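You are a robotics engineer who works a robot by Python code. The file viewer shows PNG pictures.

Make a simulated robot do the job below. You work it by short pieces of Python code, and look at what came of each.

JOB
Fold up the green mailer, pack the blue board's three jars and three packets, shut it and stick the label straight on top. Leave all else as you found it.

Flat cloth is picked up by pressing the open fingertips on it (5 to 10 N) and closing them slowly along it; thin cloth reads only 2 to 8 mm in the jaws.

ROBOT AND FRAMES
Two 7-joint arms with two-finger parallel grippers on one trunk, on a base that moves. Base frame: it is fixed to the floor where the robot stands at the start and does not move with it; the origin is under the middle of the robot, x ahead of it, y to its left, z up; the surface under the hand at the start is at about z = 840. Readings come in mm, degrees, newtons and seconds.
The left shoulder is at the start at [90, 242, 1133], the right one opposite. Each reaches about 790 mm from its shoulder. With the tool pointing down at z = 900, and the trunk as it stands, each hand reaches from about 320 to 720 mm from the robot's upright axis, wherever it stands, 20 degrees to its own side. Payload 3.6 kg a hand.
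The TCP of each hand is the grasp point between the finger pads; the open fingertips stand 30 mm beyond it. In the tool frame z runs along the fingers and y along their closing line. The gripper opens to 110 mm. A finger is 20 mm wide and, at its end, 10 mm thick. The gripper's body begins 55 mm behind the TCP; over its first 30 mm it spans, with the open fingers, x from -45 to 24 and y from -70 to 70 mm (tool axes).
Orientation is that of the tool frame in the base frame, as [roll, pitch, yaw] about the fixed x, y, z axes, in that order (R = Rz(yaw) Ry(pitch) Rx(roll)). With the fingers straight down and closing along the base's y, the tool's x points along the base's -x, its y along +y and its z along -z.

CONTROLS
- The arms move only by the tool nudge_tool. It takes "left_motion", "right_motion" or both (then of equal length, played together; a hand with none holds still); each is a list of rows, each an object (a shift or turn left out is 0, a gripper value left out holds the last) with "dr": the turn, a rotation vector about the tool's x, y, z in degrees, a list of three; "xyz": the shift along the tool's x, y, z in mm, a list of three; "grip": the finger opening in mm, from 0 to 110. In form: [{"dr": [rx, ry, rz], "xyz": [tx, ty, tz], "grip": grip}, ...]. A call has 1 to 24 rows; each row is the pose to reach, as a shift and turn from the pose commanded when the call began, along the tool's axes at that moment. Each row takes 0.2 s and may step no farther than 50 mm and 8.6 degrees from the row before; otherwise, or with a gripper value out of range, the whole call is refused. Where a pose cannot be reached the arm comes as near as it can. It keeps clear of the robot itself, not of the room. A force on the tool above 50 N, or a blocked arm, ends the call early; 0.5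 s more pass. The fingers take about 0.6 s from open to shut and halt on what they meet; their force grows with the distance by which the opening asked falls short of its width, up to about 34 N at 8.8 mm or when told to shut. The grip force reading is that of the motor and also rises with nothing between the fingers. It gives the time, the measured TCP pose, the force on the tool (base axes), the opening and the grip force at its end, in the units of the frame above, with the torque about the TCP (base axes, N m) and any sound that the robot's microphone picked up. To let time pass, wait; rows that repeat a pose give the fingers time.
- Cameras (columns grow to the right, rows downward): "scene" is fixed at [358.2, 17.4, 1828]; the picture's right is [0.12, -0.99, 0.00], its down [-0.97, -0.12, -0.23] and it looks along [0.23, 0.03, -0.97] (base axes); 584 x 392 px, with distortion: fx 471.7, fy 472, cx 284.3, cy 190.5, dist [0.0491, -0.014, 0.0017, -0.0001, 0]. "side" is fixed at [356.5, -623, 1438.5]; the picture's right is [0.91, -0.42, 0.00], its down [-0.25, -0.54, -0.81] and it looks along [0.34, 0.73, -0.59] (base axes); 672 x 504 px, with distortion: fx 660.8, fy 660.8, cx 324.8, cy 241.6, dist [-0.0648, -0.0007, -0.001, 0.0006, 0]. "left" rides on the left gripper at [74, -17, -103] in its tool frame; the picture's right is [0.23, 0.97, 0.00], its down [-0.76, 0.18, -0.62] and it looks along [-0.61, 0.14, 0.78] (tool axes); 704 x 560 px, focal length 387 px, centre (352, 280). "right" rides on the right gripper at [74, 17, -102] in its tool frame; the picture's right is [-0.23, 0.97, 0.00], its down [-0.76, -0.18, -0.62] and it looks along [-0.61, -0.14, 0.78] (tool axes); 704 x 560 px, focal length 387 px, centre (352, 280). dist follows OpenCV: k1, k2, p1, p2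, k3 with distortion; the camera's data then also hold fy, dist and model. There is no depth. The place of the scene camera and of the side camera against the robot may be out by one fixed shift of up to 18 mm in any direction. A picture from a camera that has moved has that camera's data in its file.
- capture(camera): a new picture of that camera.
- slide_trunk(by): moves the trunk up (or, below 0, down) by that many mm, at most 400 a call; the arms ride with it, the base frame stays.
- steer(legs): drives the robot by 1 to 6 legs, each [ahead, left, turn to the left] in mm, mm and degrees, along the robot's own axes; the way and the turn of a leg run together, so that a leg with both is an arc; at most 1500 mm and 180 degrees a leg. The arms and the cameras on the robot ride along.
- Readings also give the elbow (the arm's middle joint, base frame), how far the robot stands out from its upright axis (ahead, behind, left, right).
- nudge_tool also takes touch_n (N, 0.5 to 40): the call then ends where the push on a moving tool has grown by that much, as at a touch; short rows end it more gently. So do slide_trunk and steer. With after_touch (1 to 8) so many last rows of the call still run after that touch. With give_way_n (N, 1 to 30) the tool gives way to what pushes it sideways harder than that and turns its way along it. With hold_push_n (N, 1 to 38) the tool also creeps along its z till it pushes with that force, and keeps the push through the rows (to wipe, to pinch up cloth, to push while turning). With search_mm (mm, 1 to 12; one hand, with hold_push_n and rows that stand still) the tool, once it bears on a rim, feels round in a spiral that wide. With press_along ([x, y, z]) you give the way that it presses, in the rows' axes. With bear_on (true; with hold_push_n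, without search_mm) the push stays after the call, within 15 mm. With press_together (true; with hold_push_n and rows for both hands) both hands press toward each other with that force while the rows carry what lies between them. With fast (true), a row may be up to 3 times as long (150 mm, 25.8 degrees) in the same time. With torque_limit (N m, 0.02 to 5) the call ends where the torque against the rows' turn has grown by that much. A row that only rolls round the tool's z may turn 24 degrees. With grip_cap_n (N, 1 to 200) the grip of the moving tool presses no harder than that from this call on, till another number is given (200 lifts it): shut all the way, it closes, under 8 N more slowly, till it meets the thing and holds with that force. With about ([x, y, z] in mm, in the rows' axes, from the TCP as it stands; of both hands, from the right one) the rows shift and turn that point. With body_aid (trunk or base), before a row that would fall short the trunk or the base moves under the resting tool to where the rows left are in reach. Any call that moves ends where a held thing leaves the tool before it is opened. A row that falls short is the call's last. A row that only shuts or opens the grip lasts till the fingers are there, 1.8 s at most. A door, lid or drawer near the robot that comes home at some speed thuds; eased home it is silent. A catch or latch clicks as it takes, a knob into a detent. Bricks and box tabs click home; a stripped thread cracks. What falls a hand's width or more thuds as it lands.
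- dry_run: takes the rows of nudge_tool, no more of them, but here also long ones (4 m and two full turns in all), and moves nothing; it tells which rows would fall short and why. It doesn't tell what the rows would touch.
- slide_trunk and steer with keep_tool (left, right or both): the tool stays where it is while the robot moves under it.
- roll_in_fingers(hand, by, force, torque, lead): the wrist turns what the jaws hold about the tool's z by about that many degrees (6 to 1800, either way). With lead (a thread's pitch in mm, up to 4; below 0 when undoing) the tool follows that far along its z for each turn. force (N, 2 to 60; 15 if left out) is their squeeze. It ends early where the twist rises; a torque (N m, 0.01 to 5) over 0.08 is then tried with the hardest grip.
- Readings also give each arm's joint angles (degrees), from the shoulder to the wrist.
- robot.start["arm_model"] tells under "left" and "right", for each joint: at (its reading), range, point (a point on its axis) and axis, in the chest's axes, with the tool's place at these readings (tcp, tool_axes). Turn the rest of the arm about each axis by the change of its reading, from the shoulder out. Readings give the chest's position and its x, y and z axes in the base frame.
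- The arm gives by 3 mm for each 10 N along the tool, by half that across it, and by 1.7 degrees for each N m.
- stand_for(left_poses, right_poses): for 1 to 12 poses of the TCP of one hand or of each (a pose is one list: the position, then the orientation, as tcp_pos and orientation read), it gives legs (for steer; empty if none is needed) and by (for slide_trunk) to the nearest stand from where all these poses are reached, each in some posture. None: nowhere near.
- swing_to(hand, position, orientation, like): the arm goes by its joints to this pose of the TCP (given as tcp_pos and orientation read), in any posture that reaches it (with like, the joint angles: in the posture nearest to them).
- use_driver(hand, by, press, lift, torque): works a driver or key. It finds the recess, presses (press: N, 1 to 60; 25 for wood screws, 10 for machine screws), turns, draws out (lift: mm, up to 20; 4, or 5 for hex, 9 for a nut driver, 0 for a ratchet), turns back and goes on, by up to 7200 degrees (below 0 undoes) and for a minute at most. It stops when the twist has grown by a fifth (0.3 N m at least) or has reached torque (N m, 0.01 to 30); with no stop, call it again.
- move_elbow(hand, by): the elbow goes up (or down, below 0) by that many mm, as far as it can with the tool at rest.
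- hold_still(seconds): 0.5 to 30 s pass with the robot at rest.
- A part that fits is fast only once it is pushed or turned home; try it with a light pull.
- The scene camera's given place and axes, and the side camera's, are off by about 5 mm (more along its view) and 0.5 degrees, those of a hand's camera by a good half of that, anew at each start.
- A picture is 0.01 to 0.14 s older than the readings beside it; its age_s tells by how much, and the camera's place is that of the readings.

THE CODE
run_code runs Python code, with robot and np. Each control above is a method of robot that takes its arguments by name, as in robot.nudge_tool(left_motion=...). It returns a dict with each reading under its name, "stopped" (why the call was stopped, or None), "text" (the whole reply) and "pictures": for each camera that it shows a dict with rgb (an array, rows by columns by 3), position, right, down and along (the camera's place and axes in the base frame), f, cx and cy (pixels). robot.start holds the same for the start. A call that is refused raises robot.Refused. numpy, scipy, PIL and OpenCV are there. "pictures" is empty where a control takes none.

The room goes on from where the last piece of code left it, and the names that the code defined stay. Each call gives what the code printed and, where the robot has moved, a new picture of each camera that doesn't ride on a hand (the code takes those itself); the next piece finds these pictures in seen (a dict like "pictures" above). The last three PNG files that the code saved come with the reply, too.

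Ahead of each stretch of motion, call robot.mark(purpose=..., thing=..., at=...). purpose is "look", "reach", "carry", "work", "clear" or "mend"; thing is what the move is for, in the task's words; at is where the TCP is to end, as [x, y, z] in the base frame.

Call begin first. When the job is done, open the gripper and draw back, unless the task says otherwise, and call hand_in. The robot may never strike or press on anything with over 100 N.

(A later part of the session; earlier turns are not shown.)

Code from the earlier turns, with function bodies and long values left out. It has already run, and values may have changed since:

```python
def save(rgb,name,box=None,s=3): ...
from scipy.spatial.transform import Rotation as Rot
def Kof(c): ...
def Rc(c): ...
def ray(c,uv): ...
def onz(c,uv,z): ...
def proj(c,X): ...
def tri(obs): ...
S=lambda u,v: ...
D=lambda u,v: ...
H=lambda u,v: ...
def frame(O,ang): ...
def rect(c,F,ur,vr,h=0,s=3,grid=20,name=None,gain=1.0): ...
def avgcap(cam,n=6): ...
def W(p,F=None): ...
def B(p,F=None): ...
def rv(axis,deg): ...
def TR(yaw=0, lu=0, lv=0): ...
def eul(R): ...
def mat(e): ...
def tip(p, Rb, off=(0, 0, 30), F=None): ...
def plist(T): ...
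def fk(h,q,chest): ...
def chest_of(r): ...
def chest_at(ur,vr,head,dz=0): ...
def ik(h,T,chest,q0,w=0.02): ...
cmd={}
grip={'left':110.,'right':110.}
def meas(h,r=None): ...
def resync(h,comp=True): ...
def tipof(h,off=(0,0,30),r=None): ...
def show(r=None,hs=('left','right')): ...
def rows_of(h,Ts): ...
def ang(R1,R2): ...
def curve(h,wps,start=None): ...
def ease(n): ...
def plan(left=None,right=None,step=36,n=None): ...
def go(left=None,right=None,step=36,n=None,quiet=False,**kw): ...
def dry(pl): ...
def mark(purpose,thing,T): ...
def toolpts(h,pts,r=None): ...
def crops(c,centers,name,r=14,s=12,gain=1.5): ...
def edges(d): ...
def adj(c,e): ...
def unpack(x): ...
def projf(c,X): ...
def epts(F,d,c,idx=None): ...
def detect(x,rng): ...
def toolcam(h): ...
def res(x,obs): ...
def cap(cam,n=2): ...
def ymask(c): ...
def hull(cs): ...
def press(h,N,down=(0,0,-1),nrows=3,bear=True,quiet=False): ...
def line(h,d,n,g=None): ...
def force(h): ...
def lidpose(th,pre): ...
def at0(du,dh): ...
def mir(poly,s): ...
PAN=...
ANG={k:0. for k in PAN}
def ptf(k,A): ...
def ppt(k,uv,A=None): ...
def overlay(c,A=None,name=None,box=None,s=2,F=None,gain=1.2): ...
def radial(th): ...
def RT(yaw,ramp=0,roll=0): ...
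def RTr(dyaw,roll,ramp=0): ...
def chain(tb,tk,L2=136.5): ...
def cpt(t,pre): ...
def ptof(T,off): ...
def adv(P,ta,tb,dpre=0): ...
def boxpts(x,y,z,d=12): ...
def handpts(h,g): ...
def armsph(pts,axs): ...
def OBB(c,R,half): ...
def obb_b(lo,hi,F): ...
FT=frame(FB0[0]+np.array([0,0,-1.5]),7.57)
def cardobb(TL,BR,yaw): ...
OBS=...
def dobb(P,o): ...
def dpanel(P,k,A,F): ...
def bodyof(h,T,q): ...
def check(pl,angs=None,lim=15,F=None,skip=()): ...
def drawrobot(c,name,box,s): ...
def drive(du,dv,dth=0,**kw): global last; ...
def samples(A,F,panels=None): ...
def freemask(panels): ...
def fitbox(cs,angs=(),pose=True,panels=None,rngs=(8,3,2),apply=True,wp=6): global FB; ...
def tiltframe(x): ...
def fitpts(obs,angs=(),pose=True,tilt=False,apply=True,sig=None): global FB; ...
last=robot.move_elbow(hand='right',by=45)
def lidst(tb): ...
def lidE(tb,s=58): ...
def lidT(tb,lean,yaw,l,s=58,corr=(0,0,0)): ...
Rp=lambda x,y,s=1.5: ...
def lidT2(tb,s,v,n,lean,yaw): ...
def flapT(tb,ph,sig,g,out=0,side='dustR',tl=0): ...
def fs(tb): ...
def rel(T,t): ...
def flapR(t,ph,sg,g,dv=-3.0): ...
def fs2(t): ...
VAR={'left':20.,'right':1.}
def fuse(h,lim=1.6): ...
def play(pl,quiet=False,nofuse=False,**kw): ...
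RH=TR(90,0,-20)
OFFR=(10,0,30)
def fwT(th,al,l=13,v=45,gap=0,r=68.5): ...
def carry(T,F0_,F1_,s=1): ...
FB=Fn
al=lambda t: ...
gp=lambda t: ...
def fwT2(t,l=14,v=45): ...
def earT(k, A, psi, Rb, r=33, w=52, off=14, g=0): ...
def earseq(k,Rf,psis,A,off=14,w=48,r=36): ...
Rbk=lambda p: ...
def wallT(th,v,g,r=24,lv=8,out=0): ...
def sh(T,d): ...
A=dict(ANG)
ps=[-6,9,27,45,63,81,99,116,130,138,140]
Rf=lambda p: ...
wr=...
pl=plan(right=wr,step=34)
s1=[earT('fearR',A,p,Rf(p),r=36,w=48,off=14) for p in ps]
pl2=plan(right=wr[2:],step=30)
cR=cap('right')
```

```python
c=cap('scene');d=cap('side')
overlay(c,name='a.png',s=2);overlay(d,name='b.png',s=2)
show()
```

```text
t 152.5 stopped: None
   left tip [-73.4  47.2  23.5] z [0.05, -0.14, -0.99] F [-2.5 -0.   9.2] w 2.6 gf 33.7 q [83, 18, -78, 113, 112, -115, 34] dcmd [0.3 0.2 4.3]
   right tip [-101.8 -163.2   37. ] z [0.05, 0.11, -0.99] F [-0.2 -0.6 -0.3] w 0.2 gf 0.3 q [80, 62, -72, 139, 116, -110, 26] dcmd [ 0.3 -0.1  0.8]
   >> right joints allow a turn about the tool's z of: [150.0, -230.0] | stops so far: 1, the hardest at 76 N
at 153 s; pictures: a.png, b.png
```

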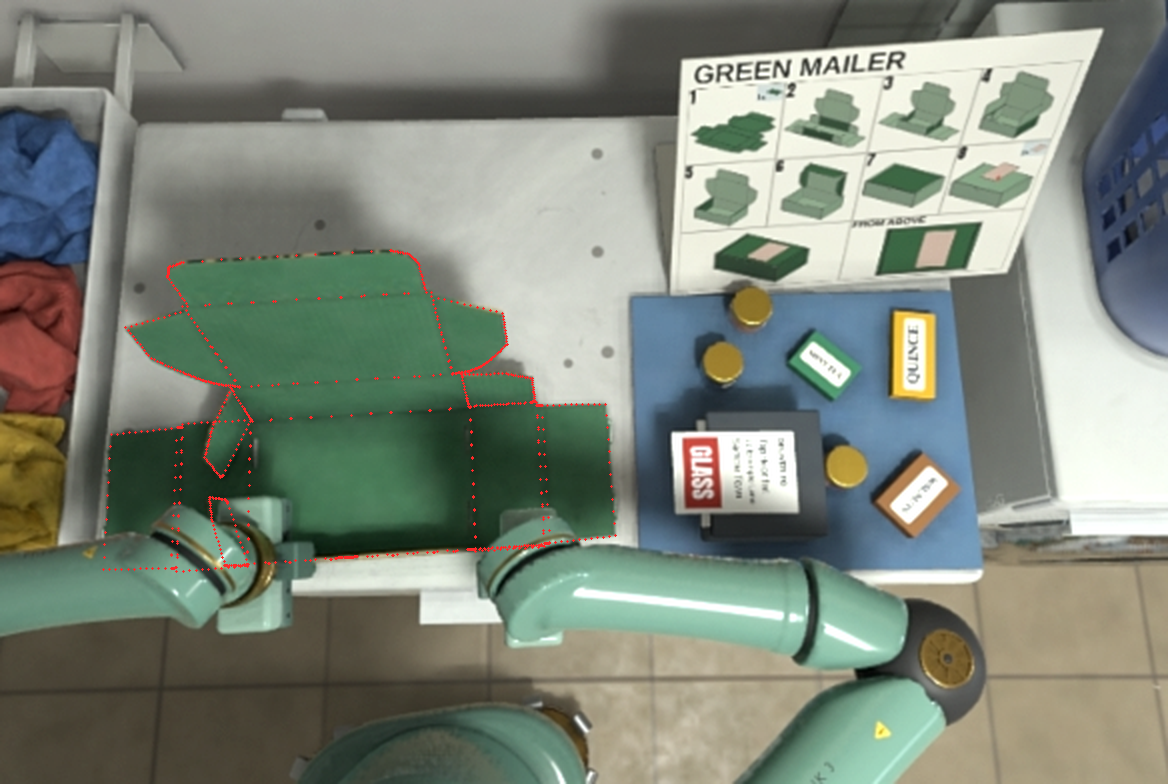

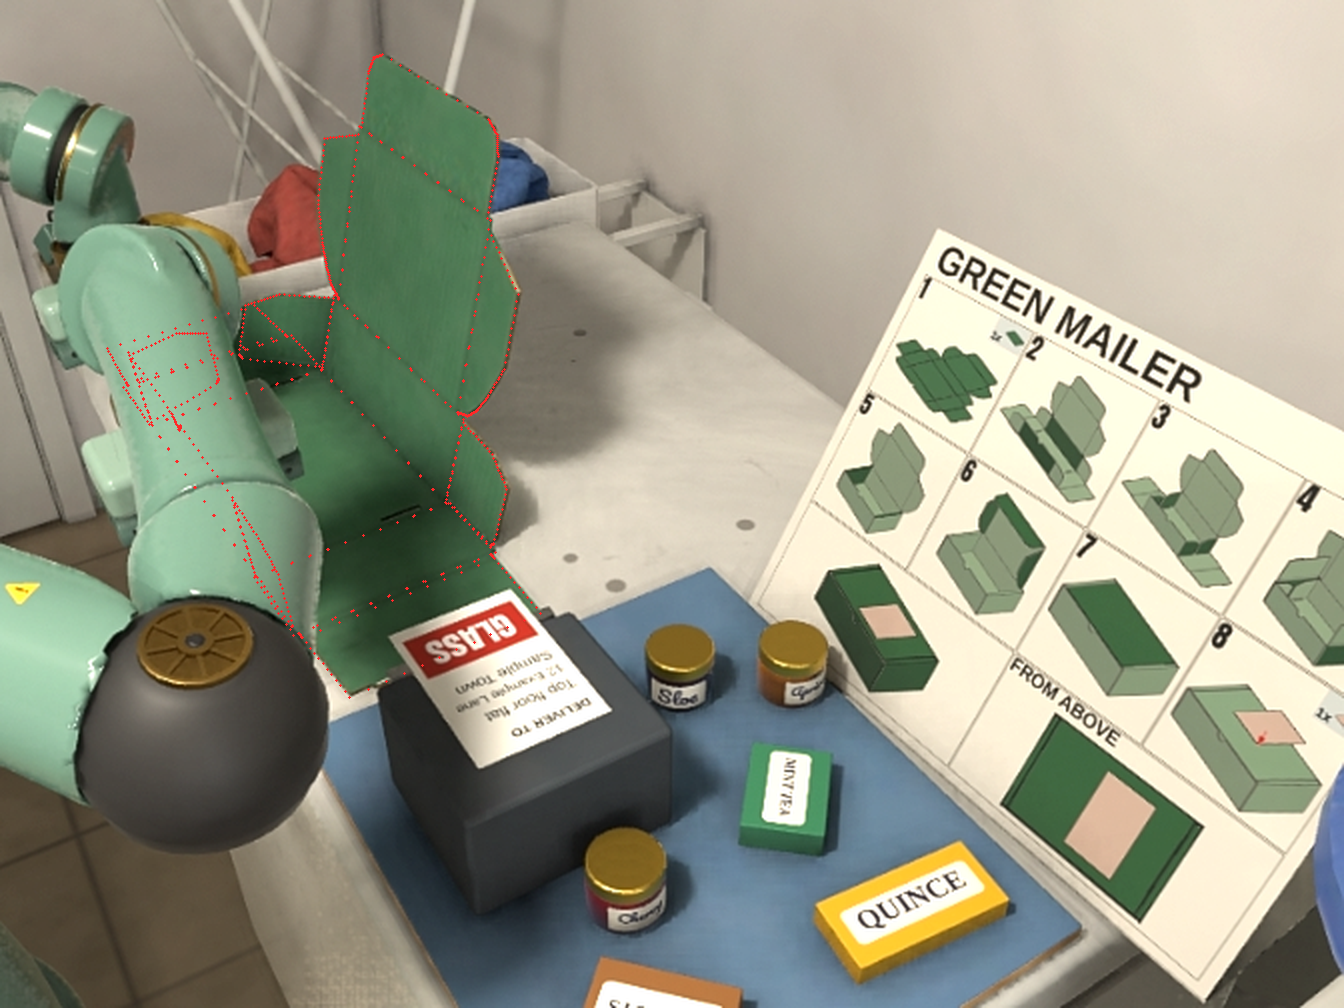

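```python
print(np.round(Rot.from_matrix(Rf).as_rotvec(degrees=True)), [np.round(B(T[0]+T[1][:,2]*30)).tolist() for T in s1])
mark('work','right front ear of the green mailer',s1[-1]); r=play({'right':s1},nofuse=True)
c=cap('right');save(c['rgb'],'a.png',s=1.3)
```

```text
Traceback (most recent call last):
  File "code84", line 1, in <module>
    print(np.round(Rot.from_matrix(Rf).as_rotvec(degrees=True)), [np.round(B(T[0]+T[1][:,2]*30)).tolist() for T in s1])
                   ~~~~~~~~~~~~~~~^^^^
TypeError: float() argument must be a string or a real number, not 'function'
at 153 s; pictures: none, as the robot has not moved
```

```python
print([np.round(B(T[0]+T[1][:,2]*30)).tolist() for T in s1])
mark('work','right front ear of the green mailer',s1[-1]); r=play({'right':s1},nofuse=True)
c=cap('right');save(c['rgb'],'a.png',s=1.3)
```

```text
[[-94.0, -159.0, 36.0], [-82.0, -163.0, 36.0], [-66.0, -162.0, 37.0], [-51.0, -157.0, 38.0], [-39.0, -147.0, 39.0], [-30.0, -134.0, 39.0], [-26.0, -119.0, 39.0], [-26.0, -105.0, 39.0], [-30.0, -93.0, 39.0], [-33.0, -87.0, 39.0], [-34.0, -85.0, 39.0]]
t 155.1 stopped: None
   left tip [-73.3  47.7  24.5] z [0.05, -0.14, -0.99] F [-0.9  0.3 10.3] w 2.6 gf 34.1 q [83, 18, -78, 113, 112, -115, 35] dcmd [0.4 0.6 5.3]
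   right tip [-31.3 -85.3  38.4] z [-0.0, 0.28, -0.96] F [ 0.9 -0.1 -0.1] w 0.2 gf 0.3 q [78, 47, -68, 120, 116, -104, 16] dcmd [ 2.6 -0.2 -0.5]
   >> right joints allow a turn about the tool's z of: [160.0, -220.0] | stops so far: 1, the hardest at 76 N
at 155 s; pictures: scene, side, a.png
```

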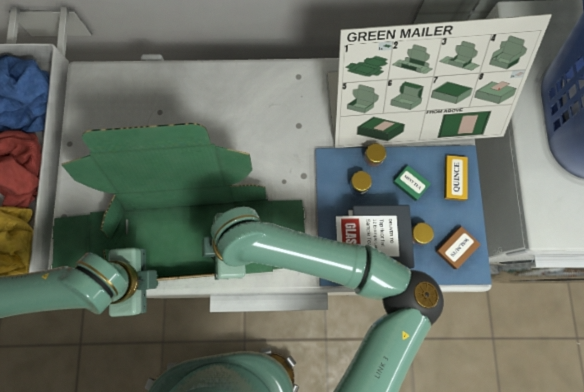

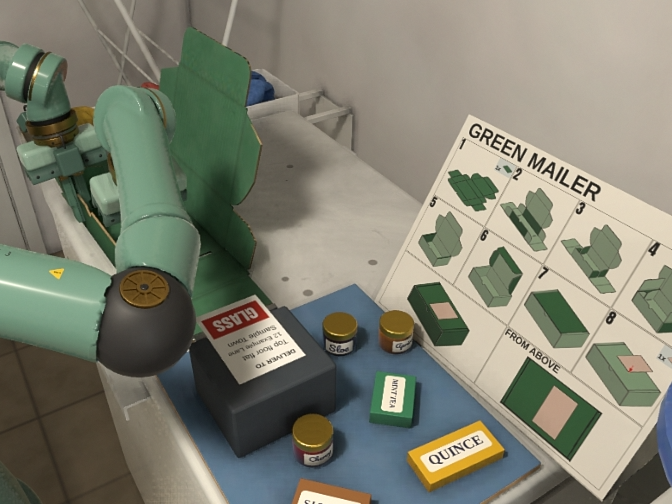

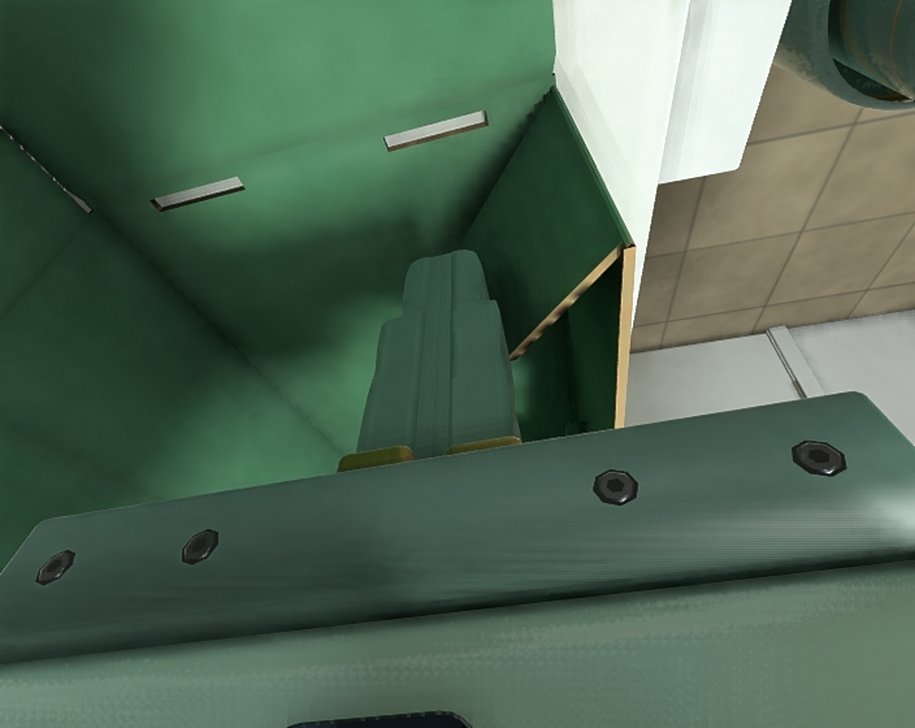

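```python
RbR=lambda p:TR(15,float(np.interp(p,[0,40,135],[0,-6,-12])),-float(np.interp(p,[0,45,135],[44,44,32])))
A=dict(ANG);A['front']=87;A['back']=73
wl=[earT('fearR',A,118,Rf(118),r=37,w=50),earT('fearR',A,85,TR(80,-3,-18),r=42,w=58),(*tip([-2,-166,72],TR(58,-2,-24)),0),(*tip([60,-188,80],TR(30,0,-36)),0),(*tip([114,-184,70],TR(18,0,-42)),0),earT('bearR',A,0,RbR(0),r=37,w=52,off=28)]
s2=plan(right=wl,step=30)['right']
check({'right':s2},angs=[dict(fearR=max(72,135-18*(i+1))) for i in range(len(s2))],lim=20)
A['back']=74
ps=[-8,6,23,41,59,77,95,112,127,137,142,142]
s3=[earT('bearR',A,p,RbR(p),r=35,w=47,off=float(np.interp(p,[0,60,135],[15,11,11]))) for p in ps]
check({'right':s2+s3},angs=[dict(fearR=max(72,135-18*(i+1))) for i in range(len(s2))]+[dict(fearR=72,back=75,bearR=min(135,max(0,p))) for p in ps],lim=20)
dry({'right':s2+s3});print(len(s2))
```

```text
CHECK n=19: left/f+/front 2@0; left/f-/front -1@0; right/f+/fearR -1@0; right/f-/fearR -1@3; right/f+/bearR 6@18; right/f-/bearR 14@18; right/f-/table 18@18; right/body/dustR 18@18 {'right': [73, 51, -62, 78, 137, -86, 31]}
CHECK n=31: left/f+/front 2@0; left/f-/front -1@0; right/f+/fearR -1@0; right/f-/fearR -1@3; right/f+/bearR -1@29; right/f-/bearR -0@29; right/f-/table 18@18; right/body/dustR 8@29 {'right': [76, 53, -68, 113, 101, -74, 70]}
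DRY: every row is in reach
19
at 155 s; pictures: scene, side
```

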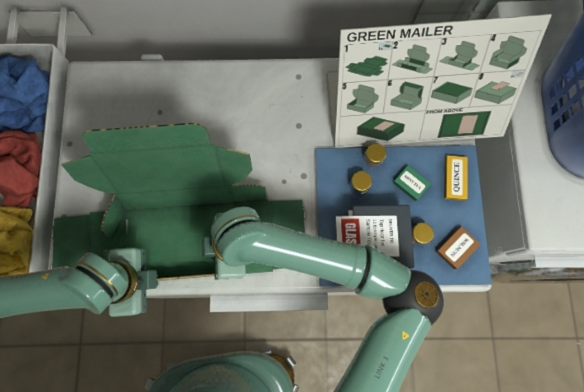

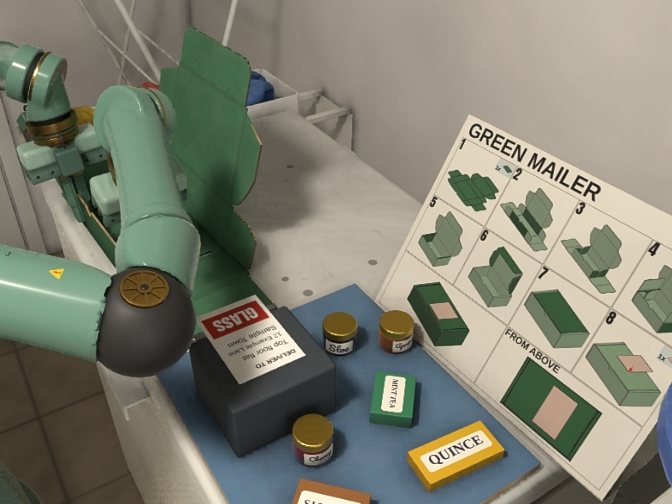

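```python
print(B(last['right_elbow'],FT) if 'right_elbow' in last else [k for k in last])
mark('reach','right back ear of the green mailer',s2[-1]);play({'right':s2})
print(B(last['right_elbow'],FT) if 'right_elbow' in last else '')
ANG.update(fearR=72);cR=cap('right');overlay(cR,name='a.png',s=1.4);cD=cap('side');drawrobot(cD,'b.png',(0,0,672,504),2)
```

```text
[-176.  -413.5  197.4]
t 159.3 stopped: None
   left tip [-73.5  47.8  24.5] z [0.05, -0.14, -0.99] F [-0.2  0.  10.1] w 2.6 gf 33.8 q [83, 18, -78, 113, 112, -115, 35] dcmd [0.2 0.8 5.3]
   right tip [ 112.2 -162.7   26.9] z [-0.0, 0.7, -0.72] F [-0.5 -0.4 -0.1] w 0.2 gf 0.5 q [73, 50, -62, 77, 137, -86, 32] dcmd [ 1.2  2.3 -1.2]
   >> right joints allow a turn about the tool's z of: [160.0, -240.0] | stops so far: 1, the hardest at 76 N
[-185.5 -429.5  185.1]
at 159 s; pictures: scene, side, a.png, b.png
```

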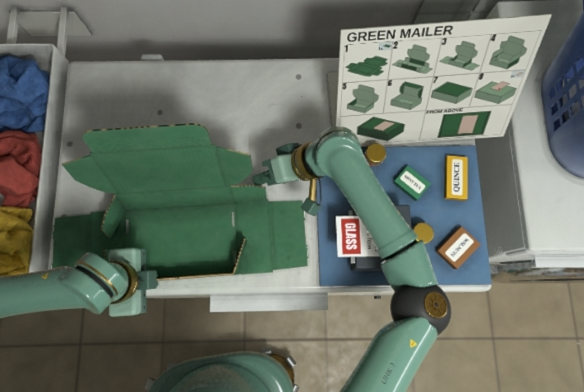

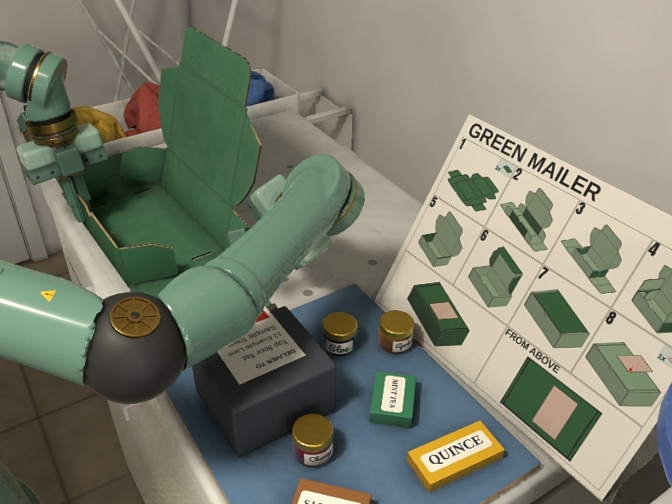

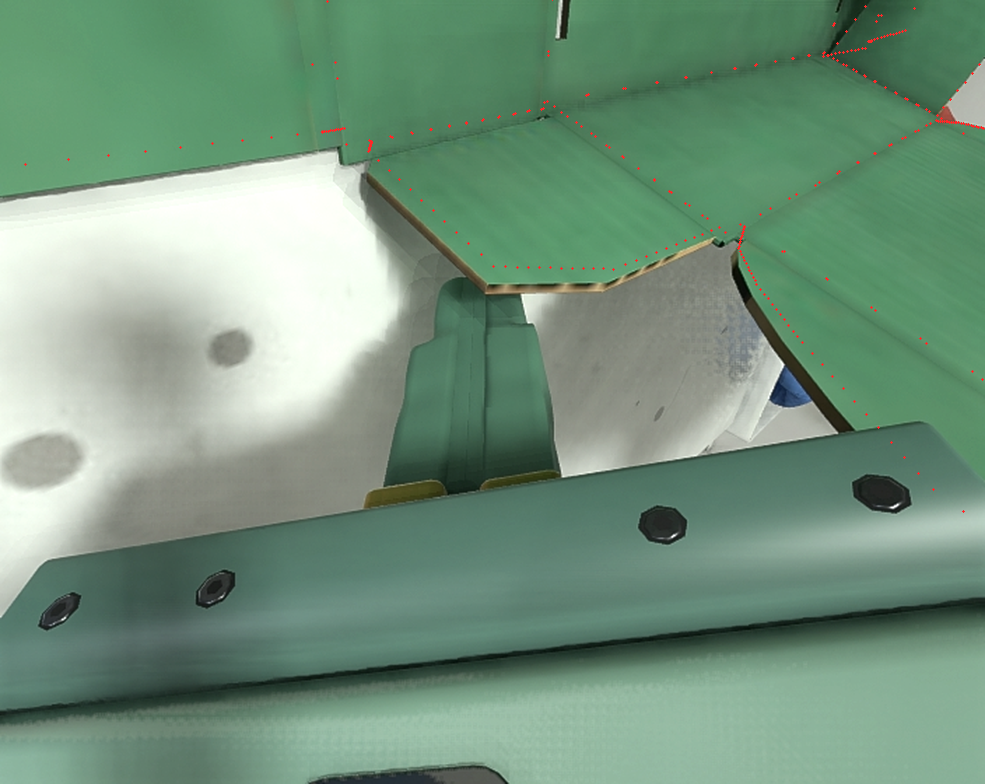

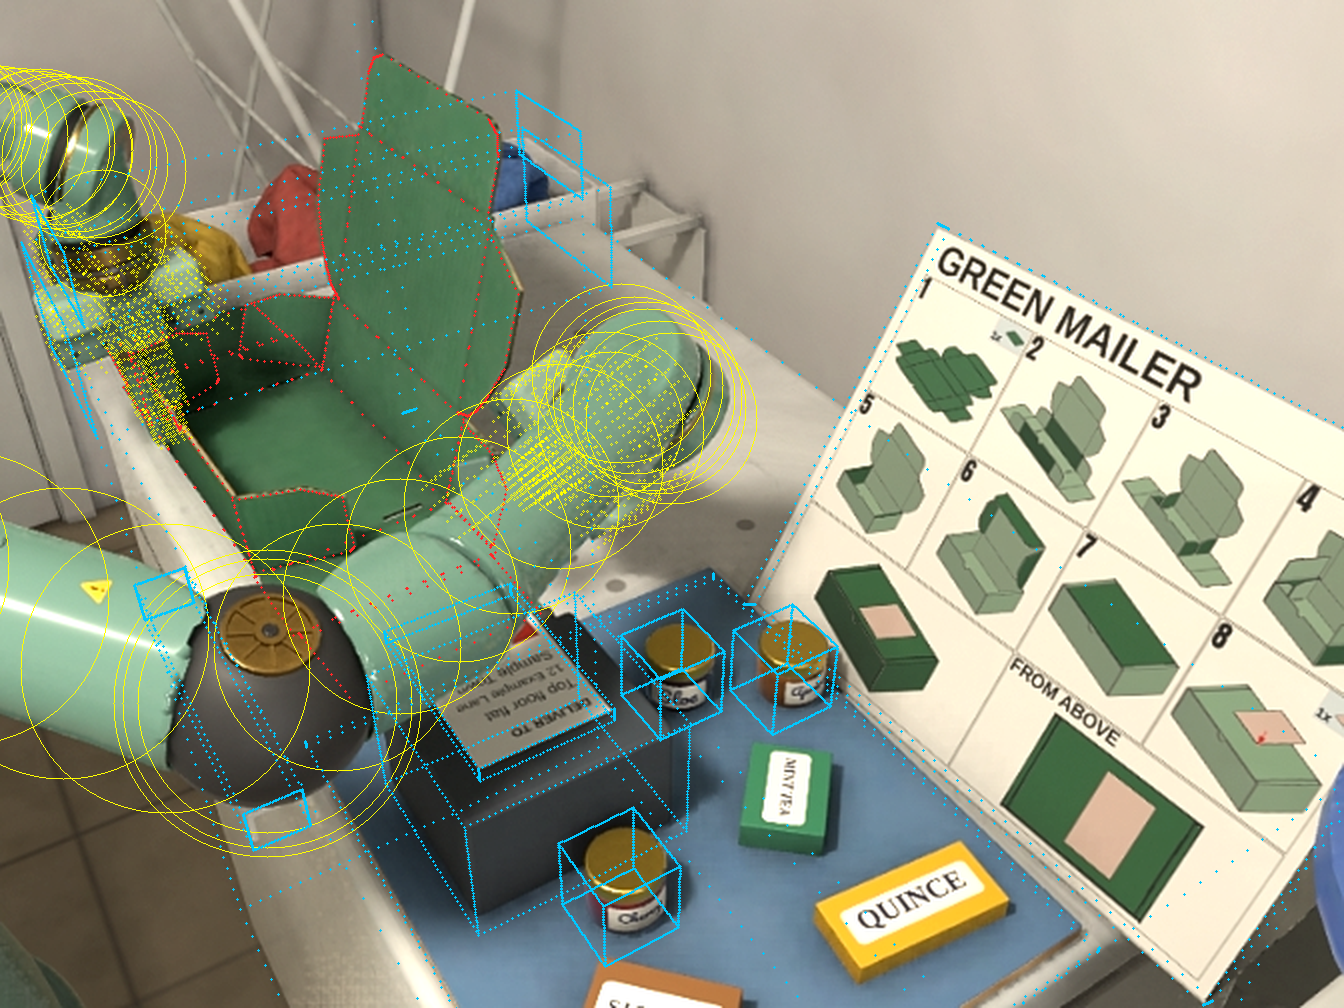

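```python
mark('work','right back ear of the green mailer',s3[-1]);play({'right':s3},nofuse=True)
print(B(last['right_elbow'],FT))
ANG.update(bearR=135);cR=cap('right');overlay(cR,name='a.png',s=1.4);cD=cap('side');overlay(cD,name='b.png',box=(0,0,400,330),s=3)
```

```text
t 161.9 stopped: None
   left tip [-74.9  47.7  25.1] z [0.05, -0.14, -0.99] F [-0.8  0.1 10.6] w 2.6 gf 34.5 q [83, 18, -78, 113, 112, -115, 34] dcmd [-1.1  0.7  5.9]
   right tip [ 49.5 -83.9  43.8] z [0.21, 0.52, -0.83] F [-0.9 -1.8  0.4] w 0.2 gf 0.1 q [76, 53, -68, 113, 102, -75, 69] dcmd [ 2.4 -1.2 -1.1]
   >> right joints allow a turn about the tool's z of: [100.0, -240.0] | stops so far: 1, the hardest at 76 N
[-194.5 -439.4  198.2]
at 162 s; pictures: scene, side, a.png, b.png
```

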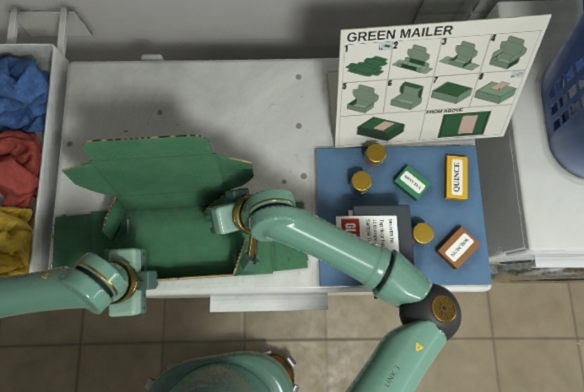

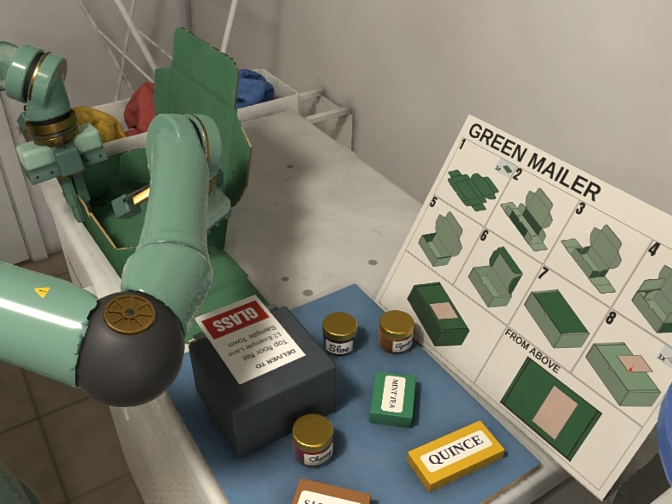

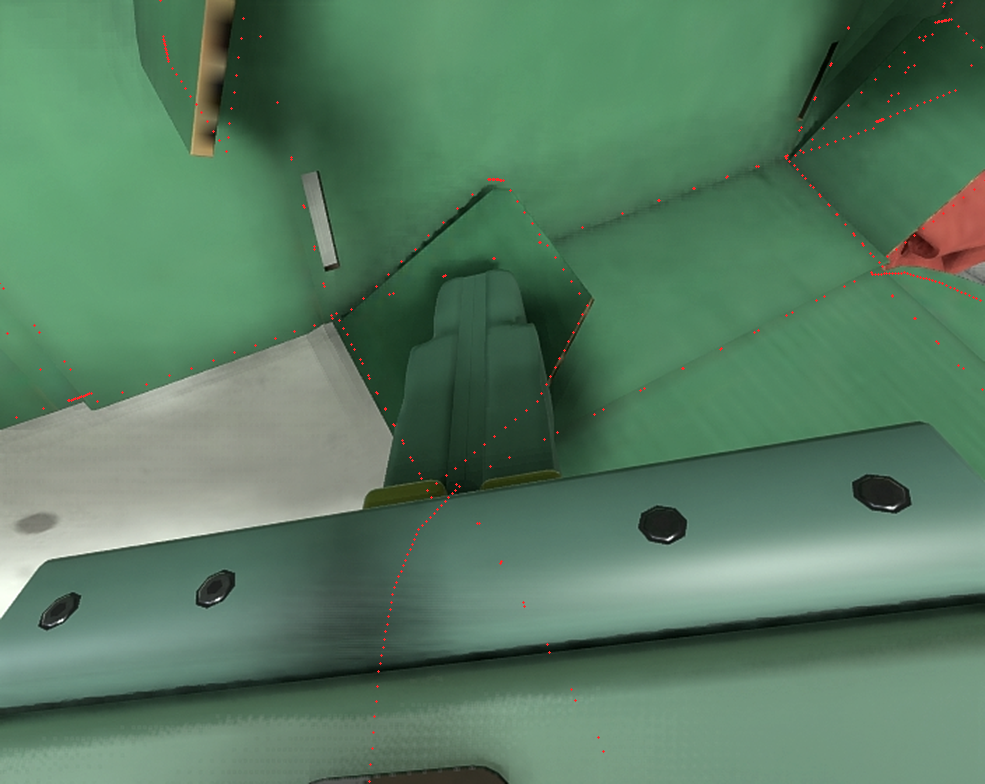

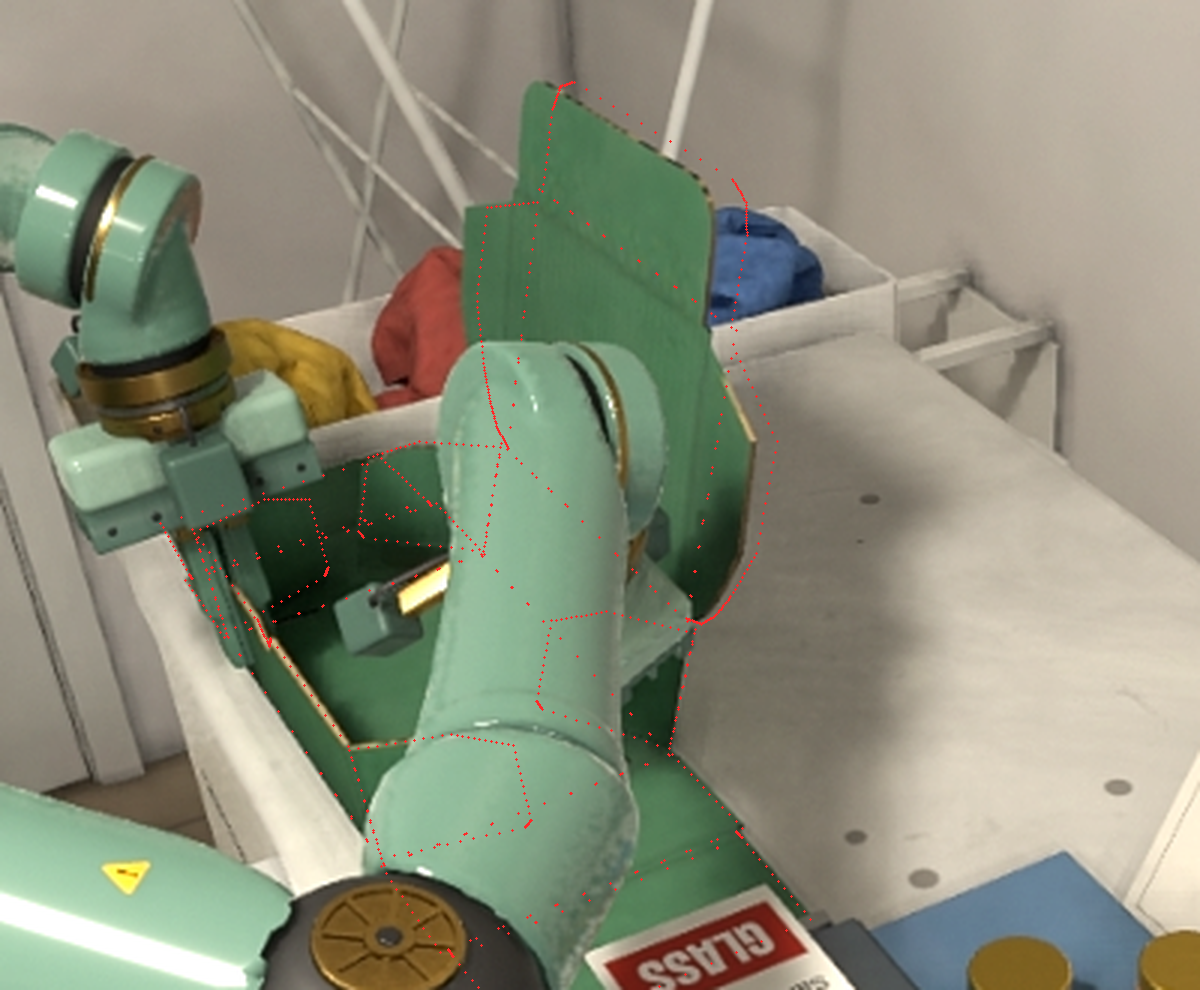

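```python
L1,L2,L3=69.8,5.5,66.7
def u2(a): return np.array([np.cos(np.radians(a)),np.sin(np.radians(a))])
def sidept(t1,t2,r=L3,off=0):
    # (s,h) of a point on the inner wall, r from its hinge, off out of its printed face
    return np.array([114.5,0.8])+L1*u2(t1)+L2*u2(t1+t2/2)+r*u2(t1+t2)+off*u2(t1+t2-90)
def rollF(F,sg,a):
    # box frame rolled so that side sg (+1 left, -1 right) rises by a degrees about the other side's crease
    Rr=rv([1,0,0],sg*a);p=np.array([0,-sg*114.5,0.]);return (F[0]+F[1]@(p-Rr@p),F[1]@Rr)
def roll2(P,a):
    c,s=u2(a);q=P+[114.5,0];return np.array([c*q[0]-s*q[1]-114.5,s*q[0]+c*q[1]])
def fingT(sg,P,lam,g,lat,up=0,u=0,F=None,lu=0):
    # pose whose tool point (lat inward of the axis, up from the tips) is at P=(s,h); hand leans outward by lam
    Rb=TR(0,lu,sg*lam);return (*tip([u,sg*P[0],P[1]],Rb,off=(0,-sg*lat,30-up),F=F),g)
def sideA(sg,t1,t2):
    k='L' if sg>0 else 'R';return {'out'+k:t1,'sp'+k:t2/2,'in'+k:t2/2}
def checkF(pl,angs,Fs,lim=15,skip=()):
    n=len(Fs);q={h:last[h+'_joint angles'] for h in('left','right')};worst={}
    for i in range(n):
        A=dict(ANG);A.update(angs[i]);Bd={}
        for h in q:
            T=pl[h][i] if h in pl else (*meas(h),grip[h])
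            Bd[h],q[h],e=bodyof(h,T,q[h])
            if e>3: worst[(h,'IK')]=min(worst.get((h,'IK'),(0,0)),(-e,i))
            for pn,(Pp,r) in Bd[h].items():
                ds={o:(dobb(Pp,OBS[o])-r).min() for o in OBS};ds.update({k:(dpanel(Pp,k,A,Fs[i])-r).min() for k in PAN})
                for o,d in ds.items():
                    if d<lim and o not in skip: worst[(h,pn,o)]=min(worst.get((h,pn,o),(1e9,0)),(d,i))
        Pl=np.vstack([v[0] for v in Bd['left'].values()]);rl=np.concatenate([v[1] for v in Bd['left'].values()])
        Pr=np.vstack([v[0] for v in Bd['right'].values()]);rr=np.concatenate([v[1] for v in Bd['right'].values()])
        d=(np.linalg.norm(Pl[::2,None]-Pr[None,::2],axis=2)-rl[::2,None]-rr[None,::2]).min()
        if d<lim+25: worst[('hands',)]=min(worst.get(('hands',),(1e9,0)),(d,i))
    print('CHECK n=%d:'%n,'; '.join('%s %.0f@%d'%('/'.join(k),*v) for k,v in worst.items()) or 'clear',{h:np.round(q[h]).astype(int).tolist() for h in pl})
resync('left');HL=(meas('left')[0].copy(),meas('left')[1].copy());F0=FB
print(B(cmd['left'][0]),B(HL[0]))
ANG.update(bearR=72,back=73)
sg=-1;RO=15
wl=[earT('bearR',A,118,RbR(118),r=36,w=48,off=12),earT('bearR',A,88,TR(12,-10,-32),r=42,w=54,off=16),(*tip([18,-165,92],TR(6,-5,-28)),0),(*tip([4,-240,118],TR(0,0,-25)),0),(*tip([0,-272,100],TR(0,0,-25)),0),fingT(sg,roll2(sidept(0,0),RO)+[12,0],25,0,11,up=20)]
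sR=plan(right=wl,step=26)['right'];n=len(sR)
i0=7;al=np.r_[np.zeros(i0),RO*np.array(ease(n-i0-2)),RO,RO]
Fs=[rollF(F0,sg,a) for a in al]
def holdT(H,F,dz): 
    p,R=carry(H,F0,F);return (p+[0,0,dz],R)
sL=[holdT(HL,F,np.interp(i,[i0-2,i0+2],[-3,-1])) for i,F in enumerate(Fs)]
print(n,al.round(1),[np.round(B(T[0]+T[1][:,2]*30)).tolist() for T in sR])
checkF({'left':sL,'right':sR},[dict(bearR=max(72,135-18*(i+1)),outL=al[i]) for i in range(n)],Fs,lim=20);dry({'left':sL,'right':sR})
```

```text
[-76.1  51.6  51.7] [-76.3  51.8  54.8]
12 [ 0.  0.  0.  0.  0.  0.  0.  5. 10. 15. 15. 15.] [[43.0, -89.0, 46.0], [37.0, -104.0, 49.0], [34.0, -129.0, 55.0], [27.0, -147.0, 71.0], [19.0, -162.0, 90.0], [14.0, -184.0, 102.0], [10.0, -208.0, 112.0], [5.0, -233.0, 118.0], [2.0, -259.0, 113.0], [-0.0, -272.0, 97.0], [-0.0, -264.0, 82.0], [0.0, -257.0, 74.0]]
CHECK n=12: left/f+/base 19@0; left/f+/front 1@0; left/f-/base 19@0; left/f-/front 1@9; right/f+/bearR -1@1; right/f-/bearR -1@0; right/body/dustR 15@0; right/f+/inR 9@11 {'left': [73, 28, -66, 120, 107, -105, 22], 'right': [82, 75, -68, 109, 134, -94, 65]}
DRY: every row is in reach
at 162 s; pictures: scene, side
```

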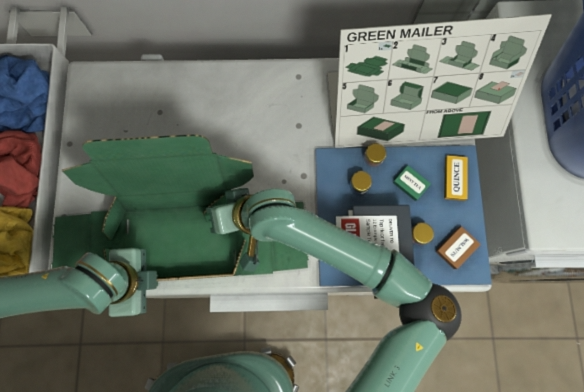

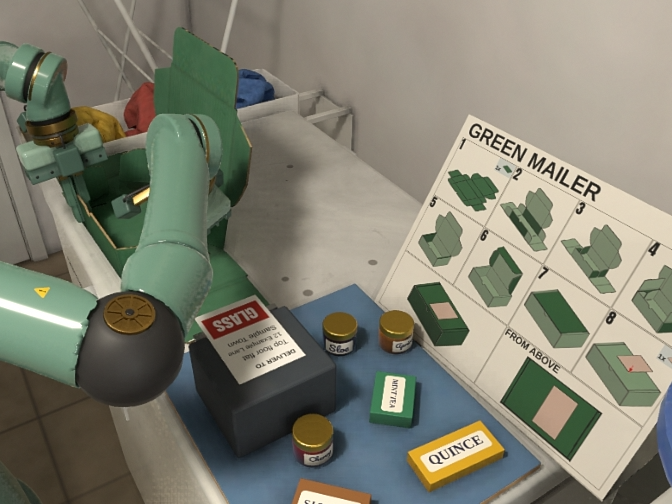

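```python
sR=plan(right=wl,n=18)['right'];n=len(sR)
sm=lambda x:(lambda y:y*y*(3-2*y))(np.clip(x,0,1))
al=RO*sm((np.arange(n)-8)/8)
Fs=[rollF(F0,sg,a) for a in al]
sL=[holdT(HL,F,np.interp(i,[7,11],[-3,-1])) for i,F in enumerate(Fs)]
checkF({'left':sL,'right':sR},[dict(bearR=max(72,135-12*(i+1)),outL=al[i]) for i in range(n)],Fs,lim=20)
mark('reach','right side flap of the green mailer',sR[-1]);play({'left':sL,'right':sR})
print(B(last['right_elbow'],FT),B(last['left_elbow'],FT))
Aq=dict(ANG);Aq['outL']=RO
cR=cap('right');overlay(cR,Aq,name='a.png',s=1.4,F=Fs[-1]);cD=cap('side');overlay(cD,Aq,name='b.png',box=(0,0,450,400),s=2.5,F=Fs[-1]);cS=cap('scene');overlay(cS,Aq,name='c.png',box=(30,90,380,350),s=3,F=Fs[-1])
```

```text
CHECK n=18: left/f+/base 19@0; left/f+/front 1@0; left/f-/base 19@0; left/f-/front 1@15; right/f+/bearR -1@3; right/f-/bearR -1@0; right/body/dustR 14@0; right/f+/inR 9@17 {'left': [73, 28, -66, 120, 107, -105, 22], 'right': [82, 75, -68, 109, 134, -94, 65]}
t 165.8 stopped: None
   left tip [-73.   57.3  39.6] z [0.06, -0.38, -0.92] F [ 0.2 -1.   3.6] w 2.6 gf 34.4 q [74, 28, -67, 120, 106, -105, 23] dcmd [ 1.6  0.6 -0.8]
   right tip [   1.4 -258.7   72.7] z [-0.0, 0.42, -0.91] F [ 0.3 -0.1 -0.1] w 0.2 gf 0.2 q [81, 75, -67, 109, 134, -95, 65] dcmd [ 1.4 -1.5 -1.3]
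   >> left joints allow a turn about the tool's z of: [220.0, -150.0] | right joints allow a turn about the tool's z of: [110.0, -280.0] | stops so far: 1, the hardest at 76 N
[-273.2 -513.4  250.9] [-236.1  395.5  155. ]
at 166 s; pictures: scene, side, a.png, b.png, c.png
```

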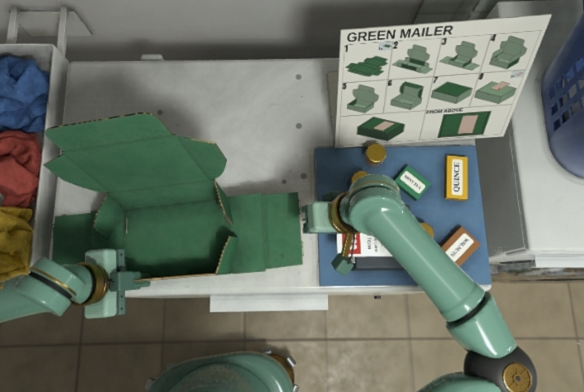

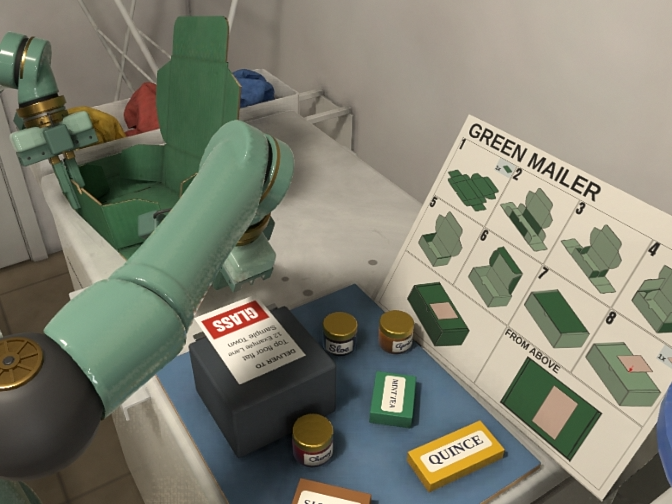

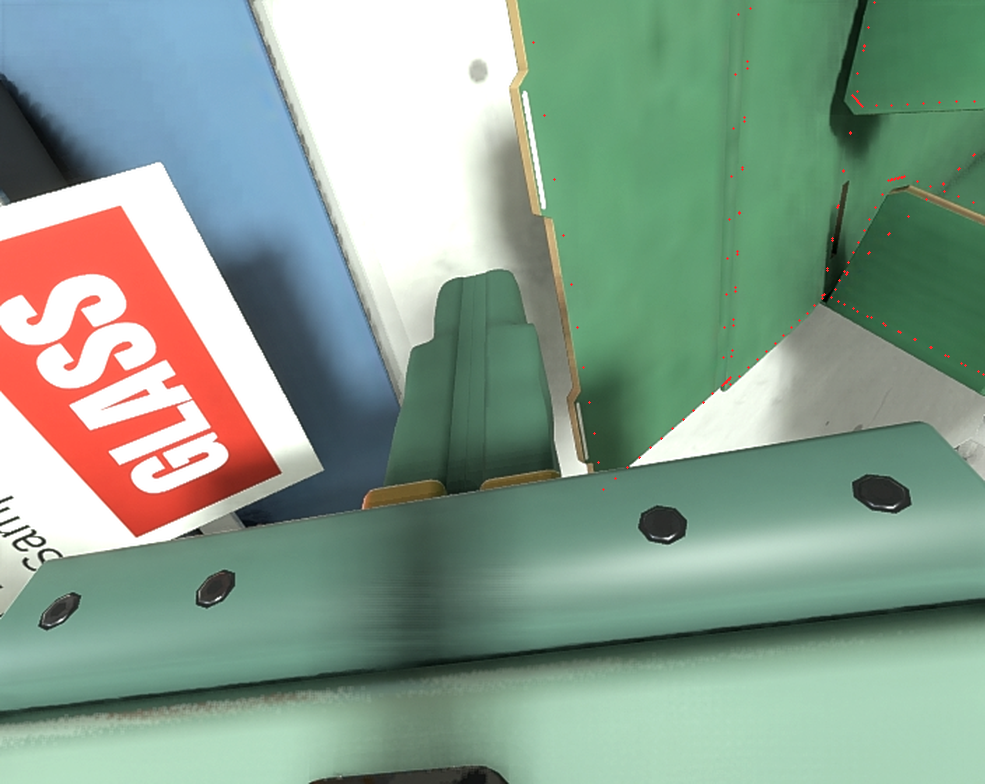

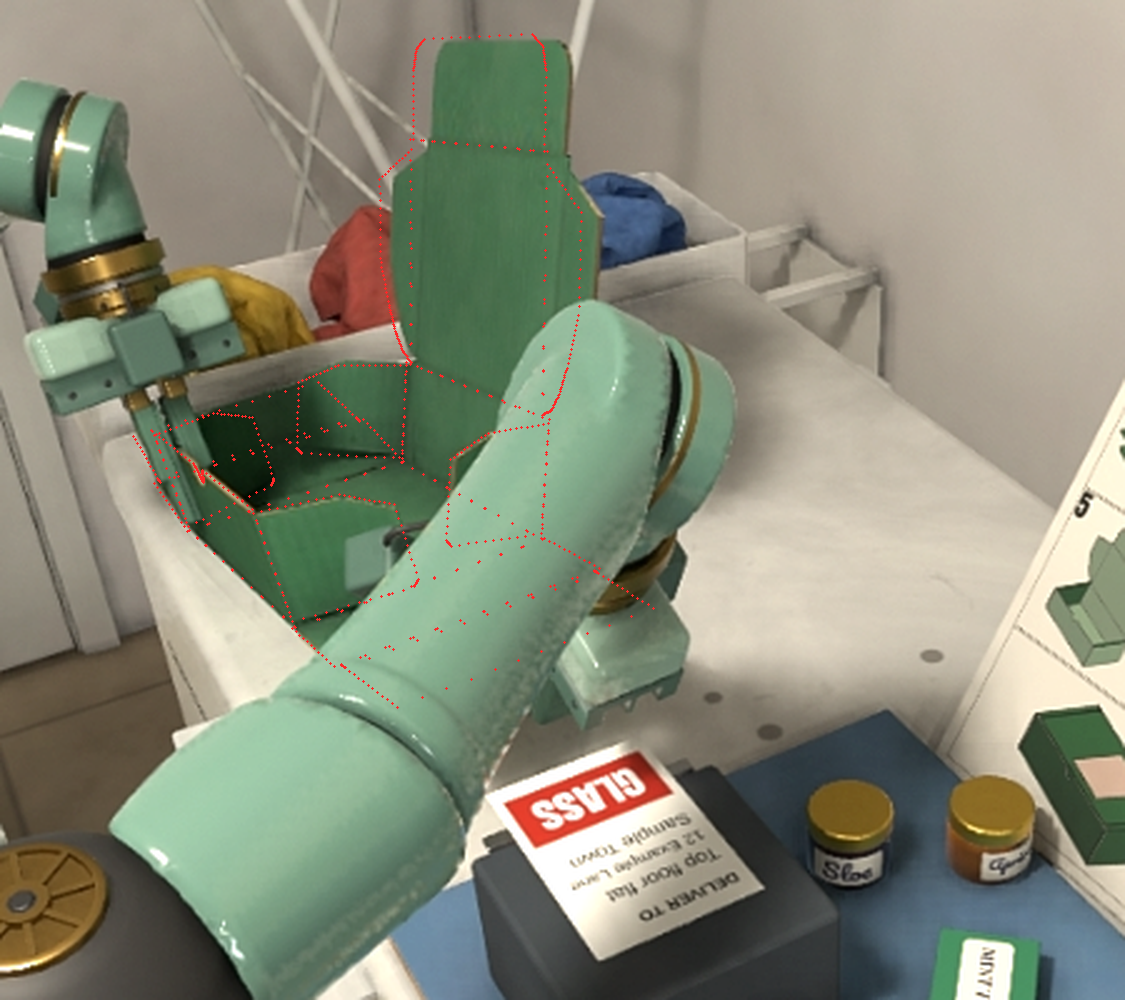

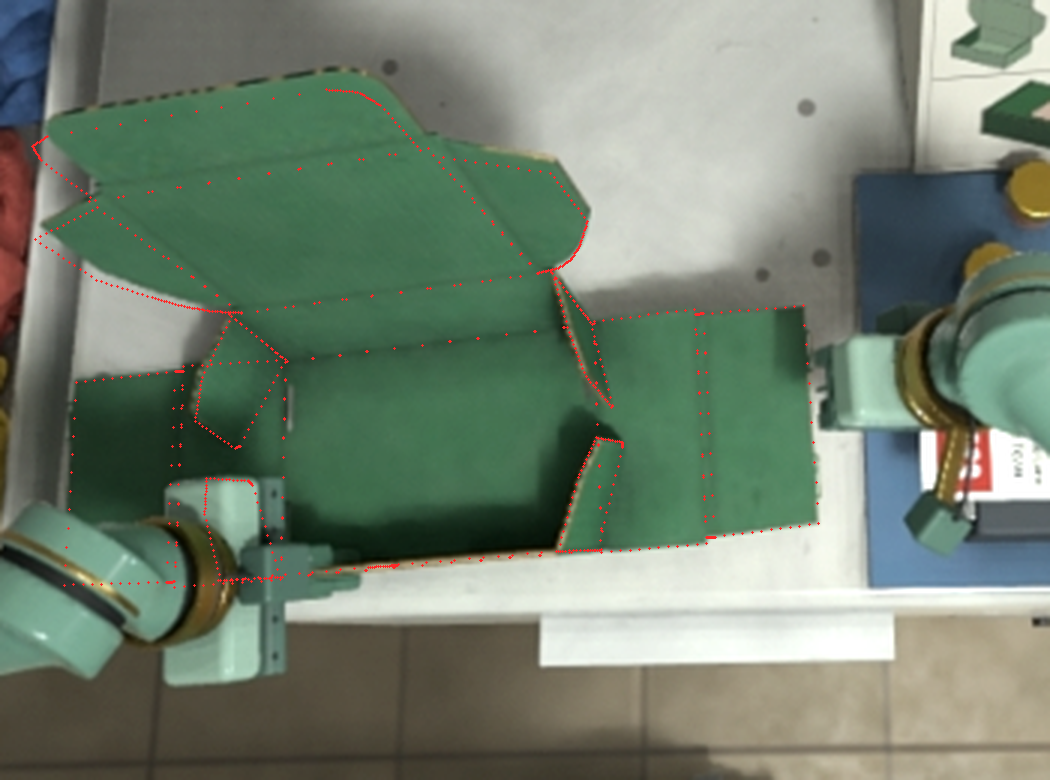

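```python
def sideT(sg,ro,t1,t2,lam,gap=0,ov=20,u=0):
    if t1+t2+ro<90-lam: return fingT(sg,roll2(sidept(t1,t2),ro)+[gap,0],lam,0,11,up=ov,u=u)
    return fingT(sg,roll2(sidept(t1,t2,L3-ov,1.0),ro)+[gap,0],lam,0,10,up=0,u=u)
K=[(15,0,0,25,9),(14.6,.3,1.4,25,6),(13.5,1,5,25,4),(11.5,2.6,14,25,2),(9,4.3,25,25,1),(6.5,7,34,25,0),(4,12.5,40,25,0),(1.8,20,43,25,0),(.4,29,45,25,0),(0,39,45,25,0),(0,49,45,24,0),(0,59,45,23,0),(0,68,45,22,0),(0,76,46,22,0),(0,82,47,22,0),(0,85,49,22,0)]
sR=[sideT(sg,*k) for k in K];Fs=[rollF(F0,sg,k[0]) for k in K]
sL=[holdT(HL,F,np.interp(k[0],[0,4],[-3,-1])) for k,F in zip(K,Fs)]
print([np.round(B(T[0]+T[1][:,2]*30))[1:].tolist() for T in sR])
ANG['lid']=0
checkF({'left':sL,'right':sR},[dict(outL=k[0],**sideA(sg,k[1],k[2])) for k in K],Fs,lim=20)
mark('work','right side wall of the green mailer',sR[-1]);play({'left':sL,'right':sR},nofuse=True)
ANG.update(sideA(sg,85,49));ANG.update(fearR=88,bearR=88)
cR=cap('right');overlay(cR,name='a.png',s=1.4);cD=cap('side');overlay(cD,name='b.png',box=(0,0,450,400),s=2.5);cS=cap('scene');overlay(cS,name='c.png',box=(30,90,380,350),s=3)
```

```text
[[-254.0, 74.0], [-251.0, 74.0], [-249.0, 73.0], [-245.0, 74.0], [-239.0, 74.0], [-232.0, 72.0], [-224.0, 73.0], [-213.0, 75.0], [-201.0, 81.0], [-186.0, 92.0], [-169.0, 101.0], [-150.0, 108.0], [-133.0, 111.0], [-116.0, 110.0], [-103.0, 108.0], [-96.0, 106.0]]
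CHECK n=16: left/f+/front 1@9; left/f-/front 1@1; right/f+/inR -1@13; right/f-/inR 5@15; left/f+/base 19@9; left/f-/base 19@9 {'left': [83, 19, -78, 113, 111, -115, 34], 'right': [92, 51, -73, 114, 127, -98, 96]}
t 169.5 stopped: None
   left tip [-74.1  48.2  23.7] z [0.06, -0.15, -0.99] F [ 2.1  2.4 11.5] w 2.6 gf 33.7 q [82, 19, -77, 114, 111, -115, 34] dcmd [0.5 0.9 1.5]
   right tip [  2.2 -95.9 106.6] z [0.0, 0.37, -0.93] F [ 0.4  1.3 -0.5] w 0.2 gf 0.2 q [93, 51, -74, 113, 127, -97, 96] dcmd [2.2 0.4 0.5]
   >> left joints allow a turn about the tool's z of: [230.0, -150.0] | right joints allow a turn about the tool's z of: [120.0, -310.0] | stops so far: 1, the hardest at 76 N
at 169 s; pictures: scene, side, a.png, b.png, c.png
```

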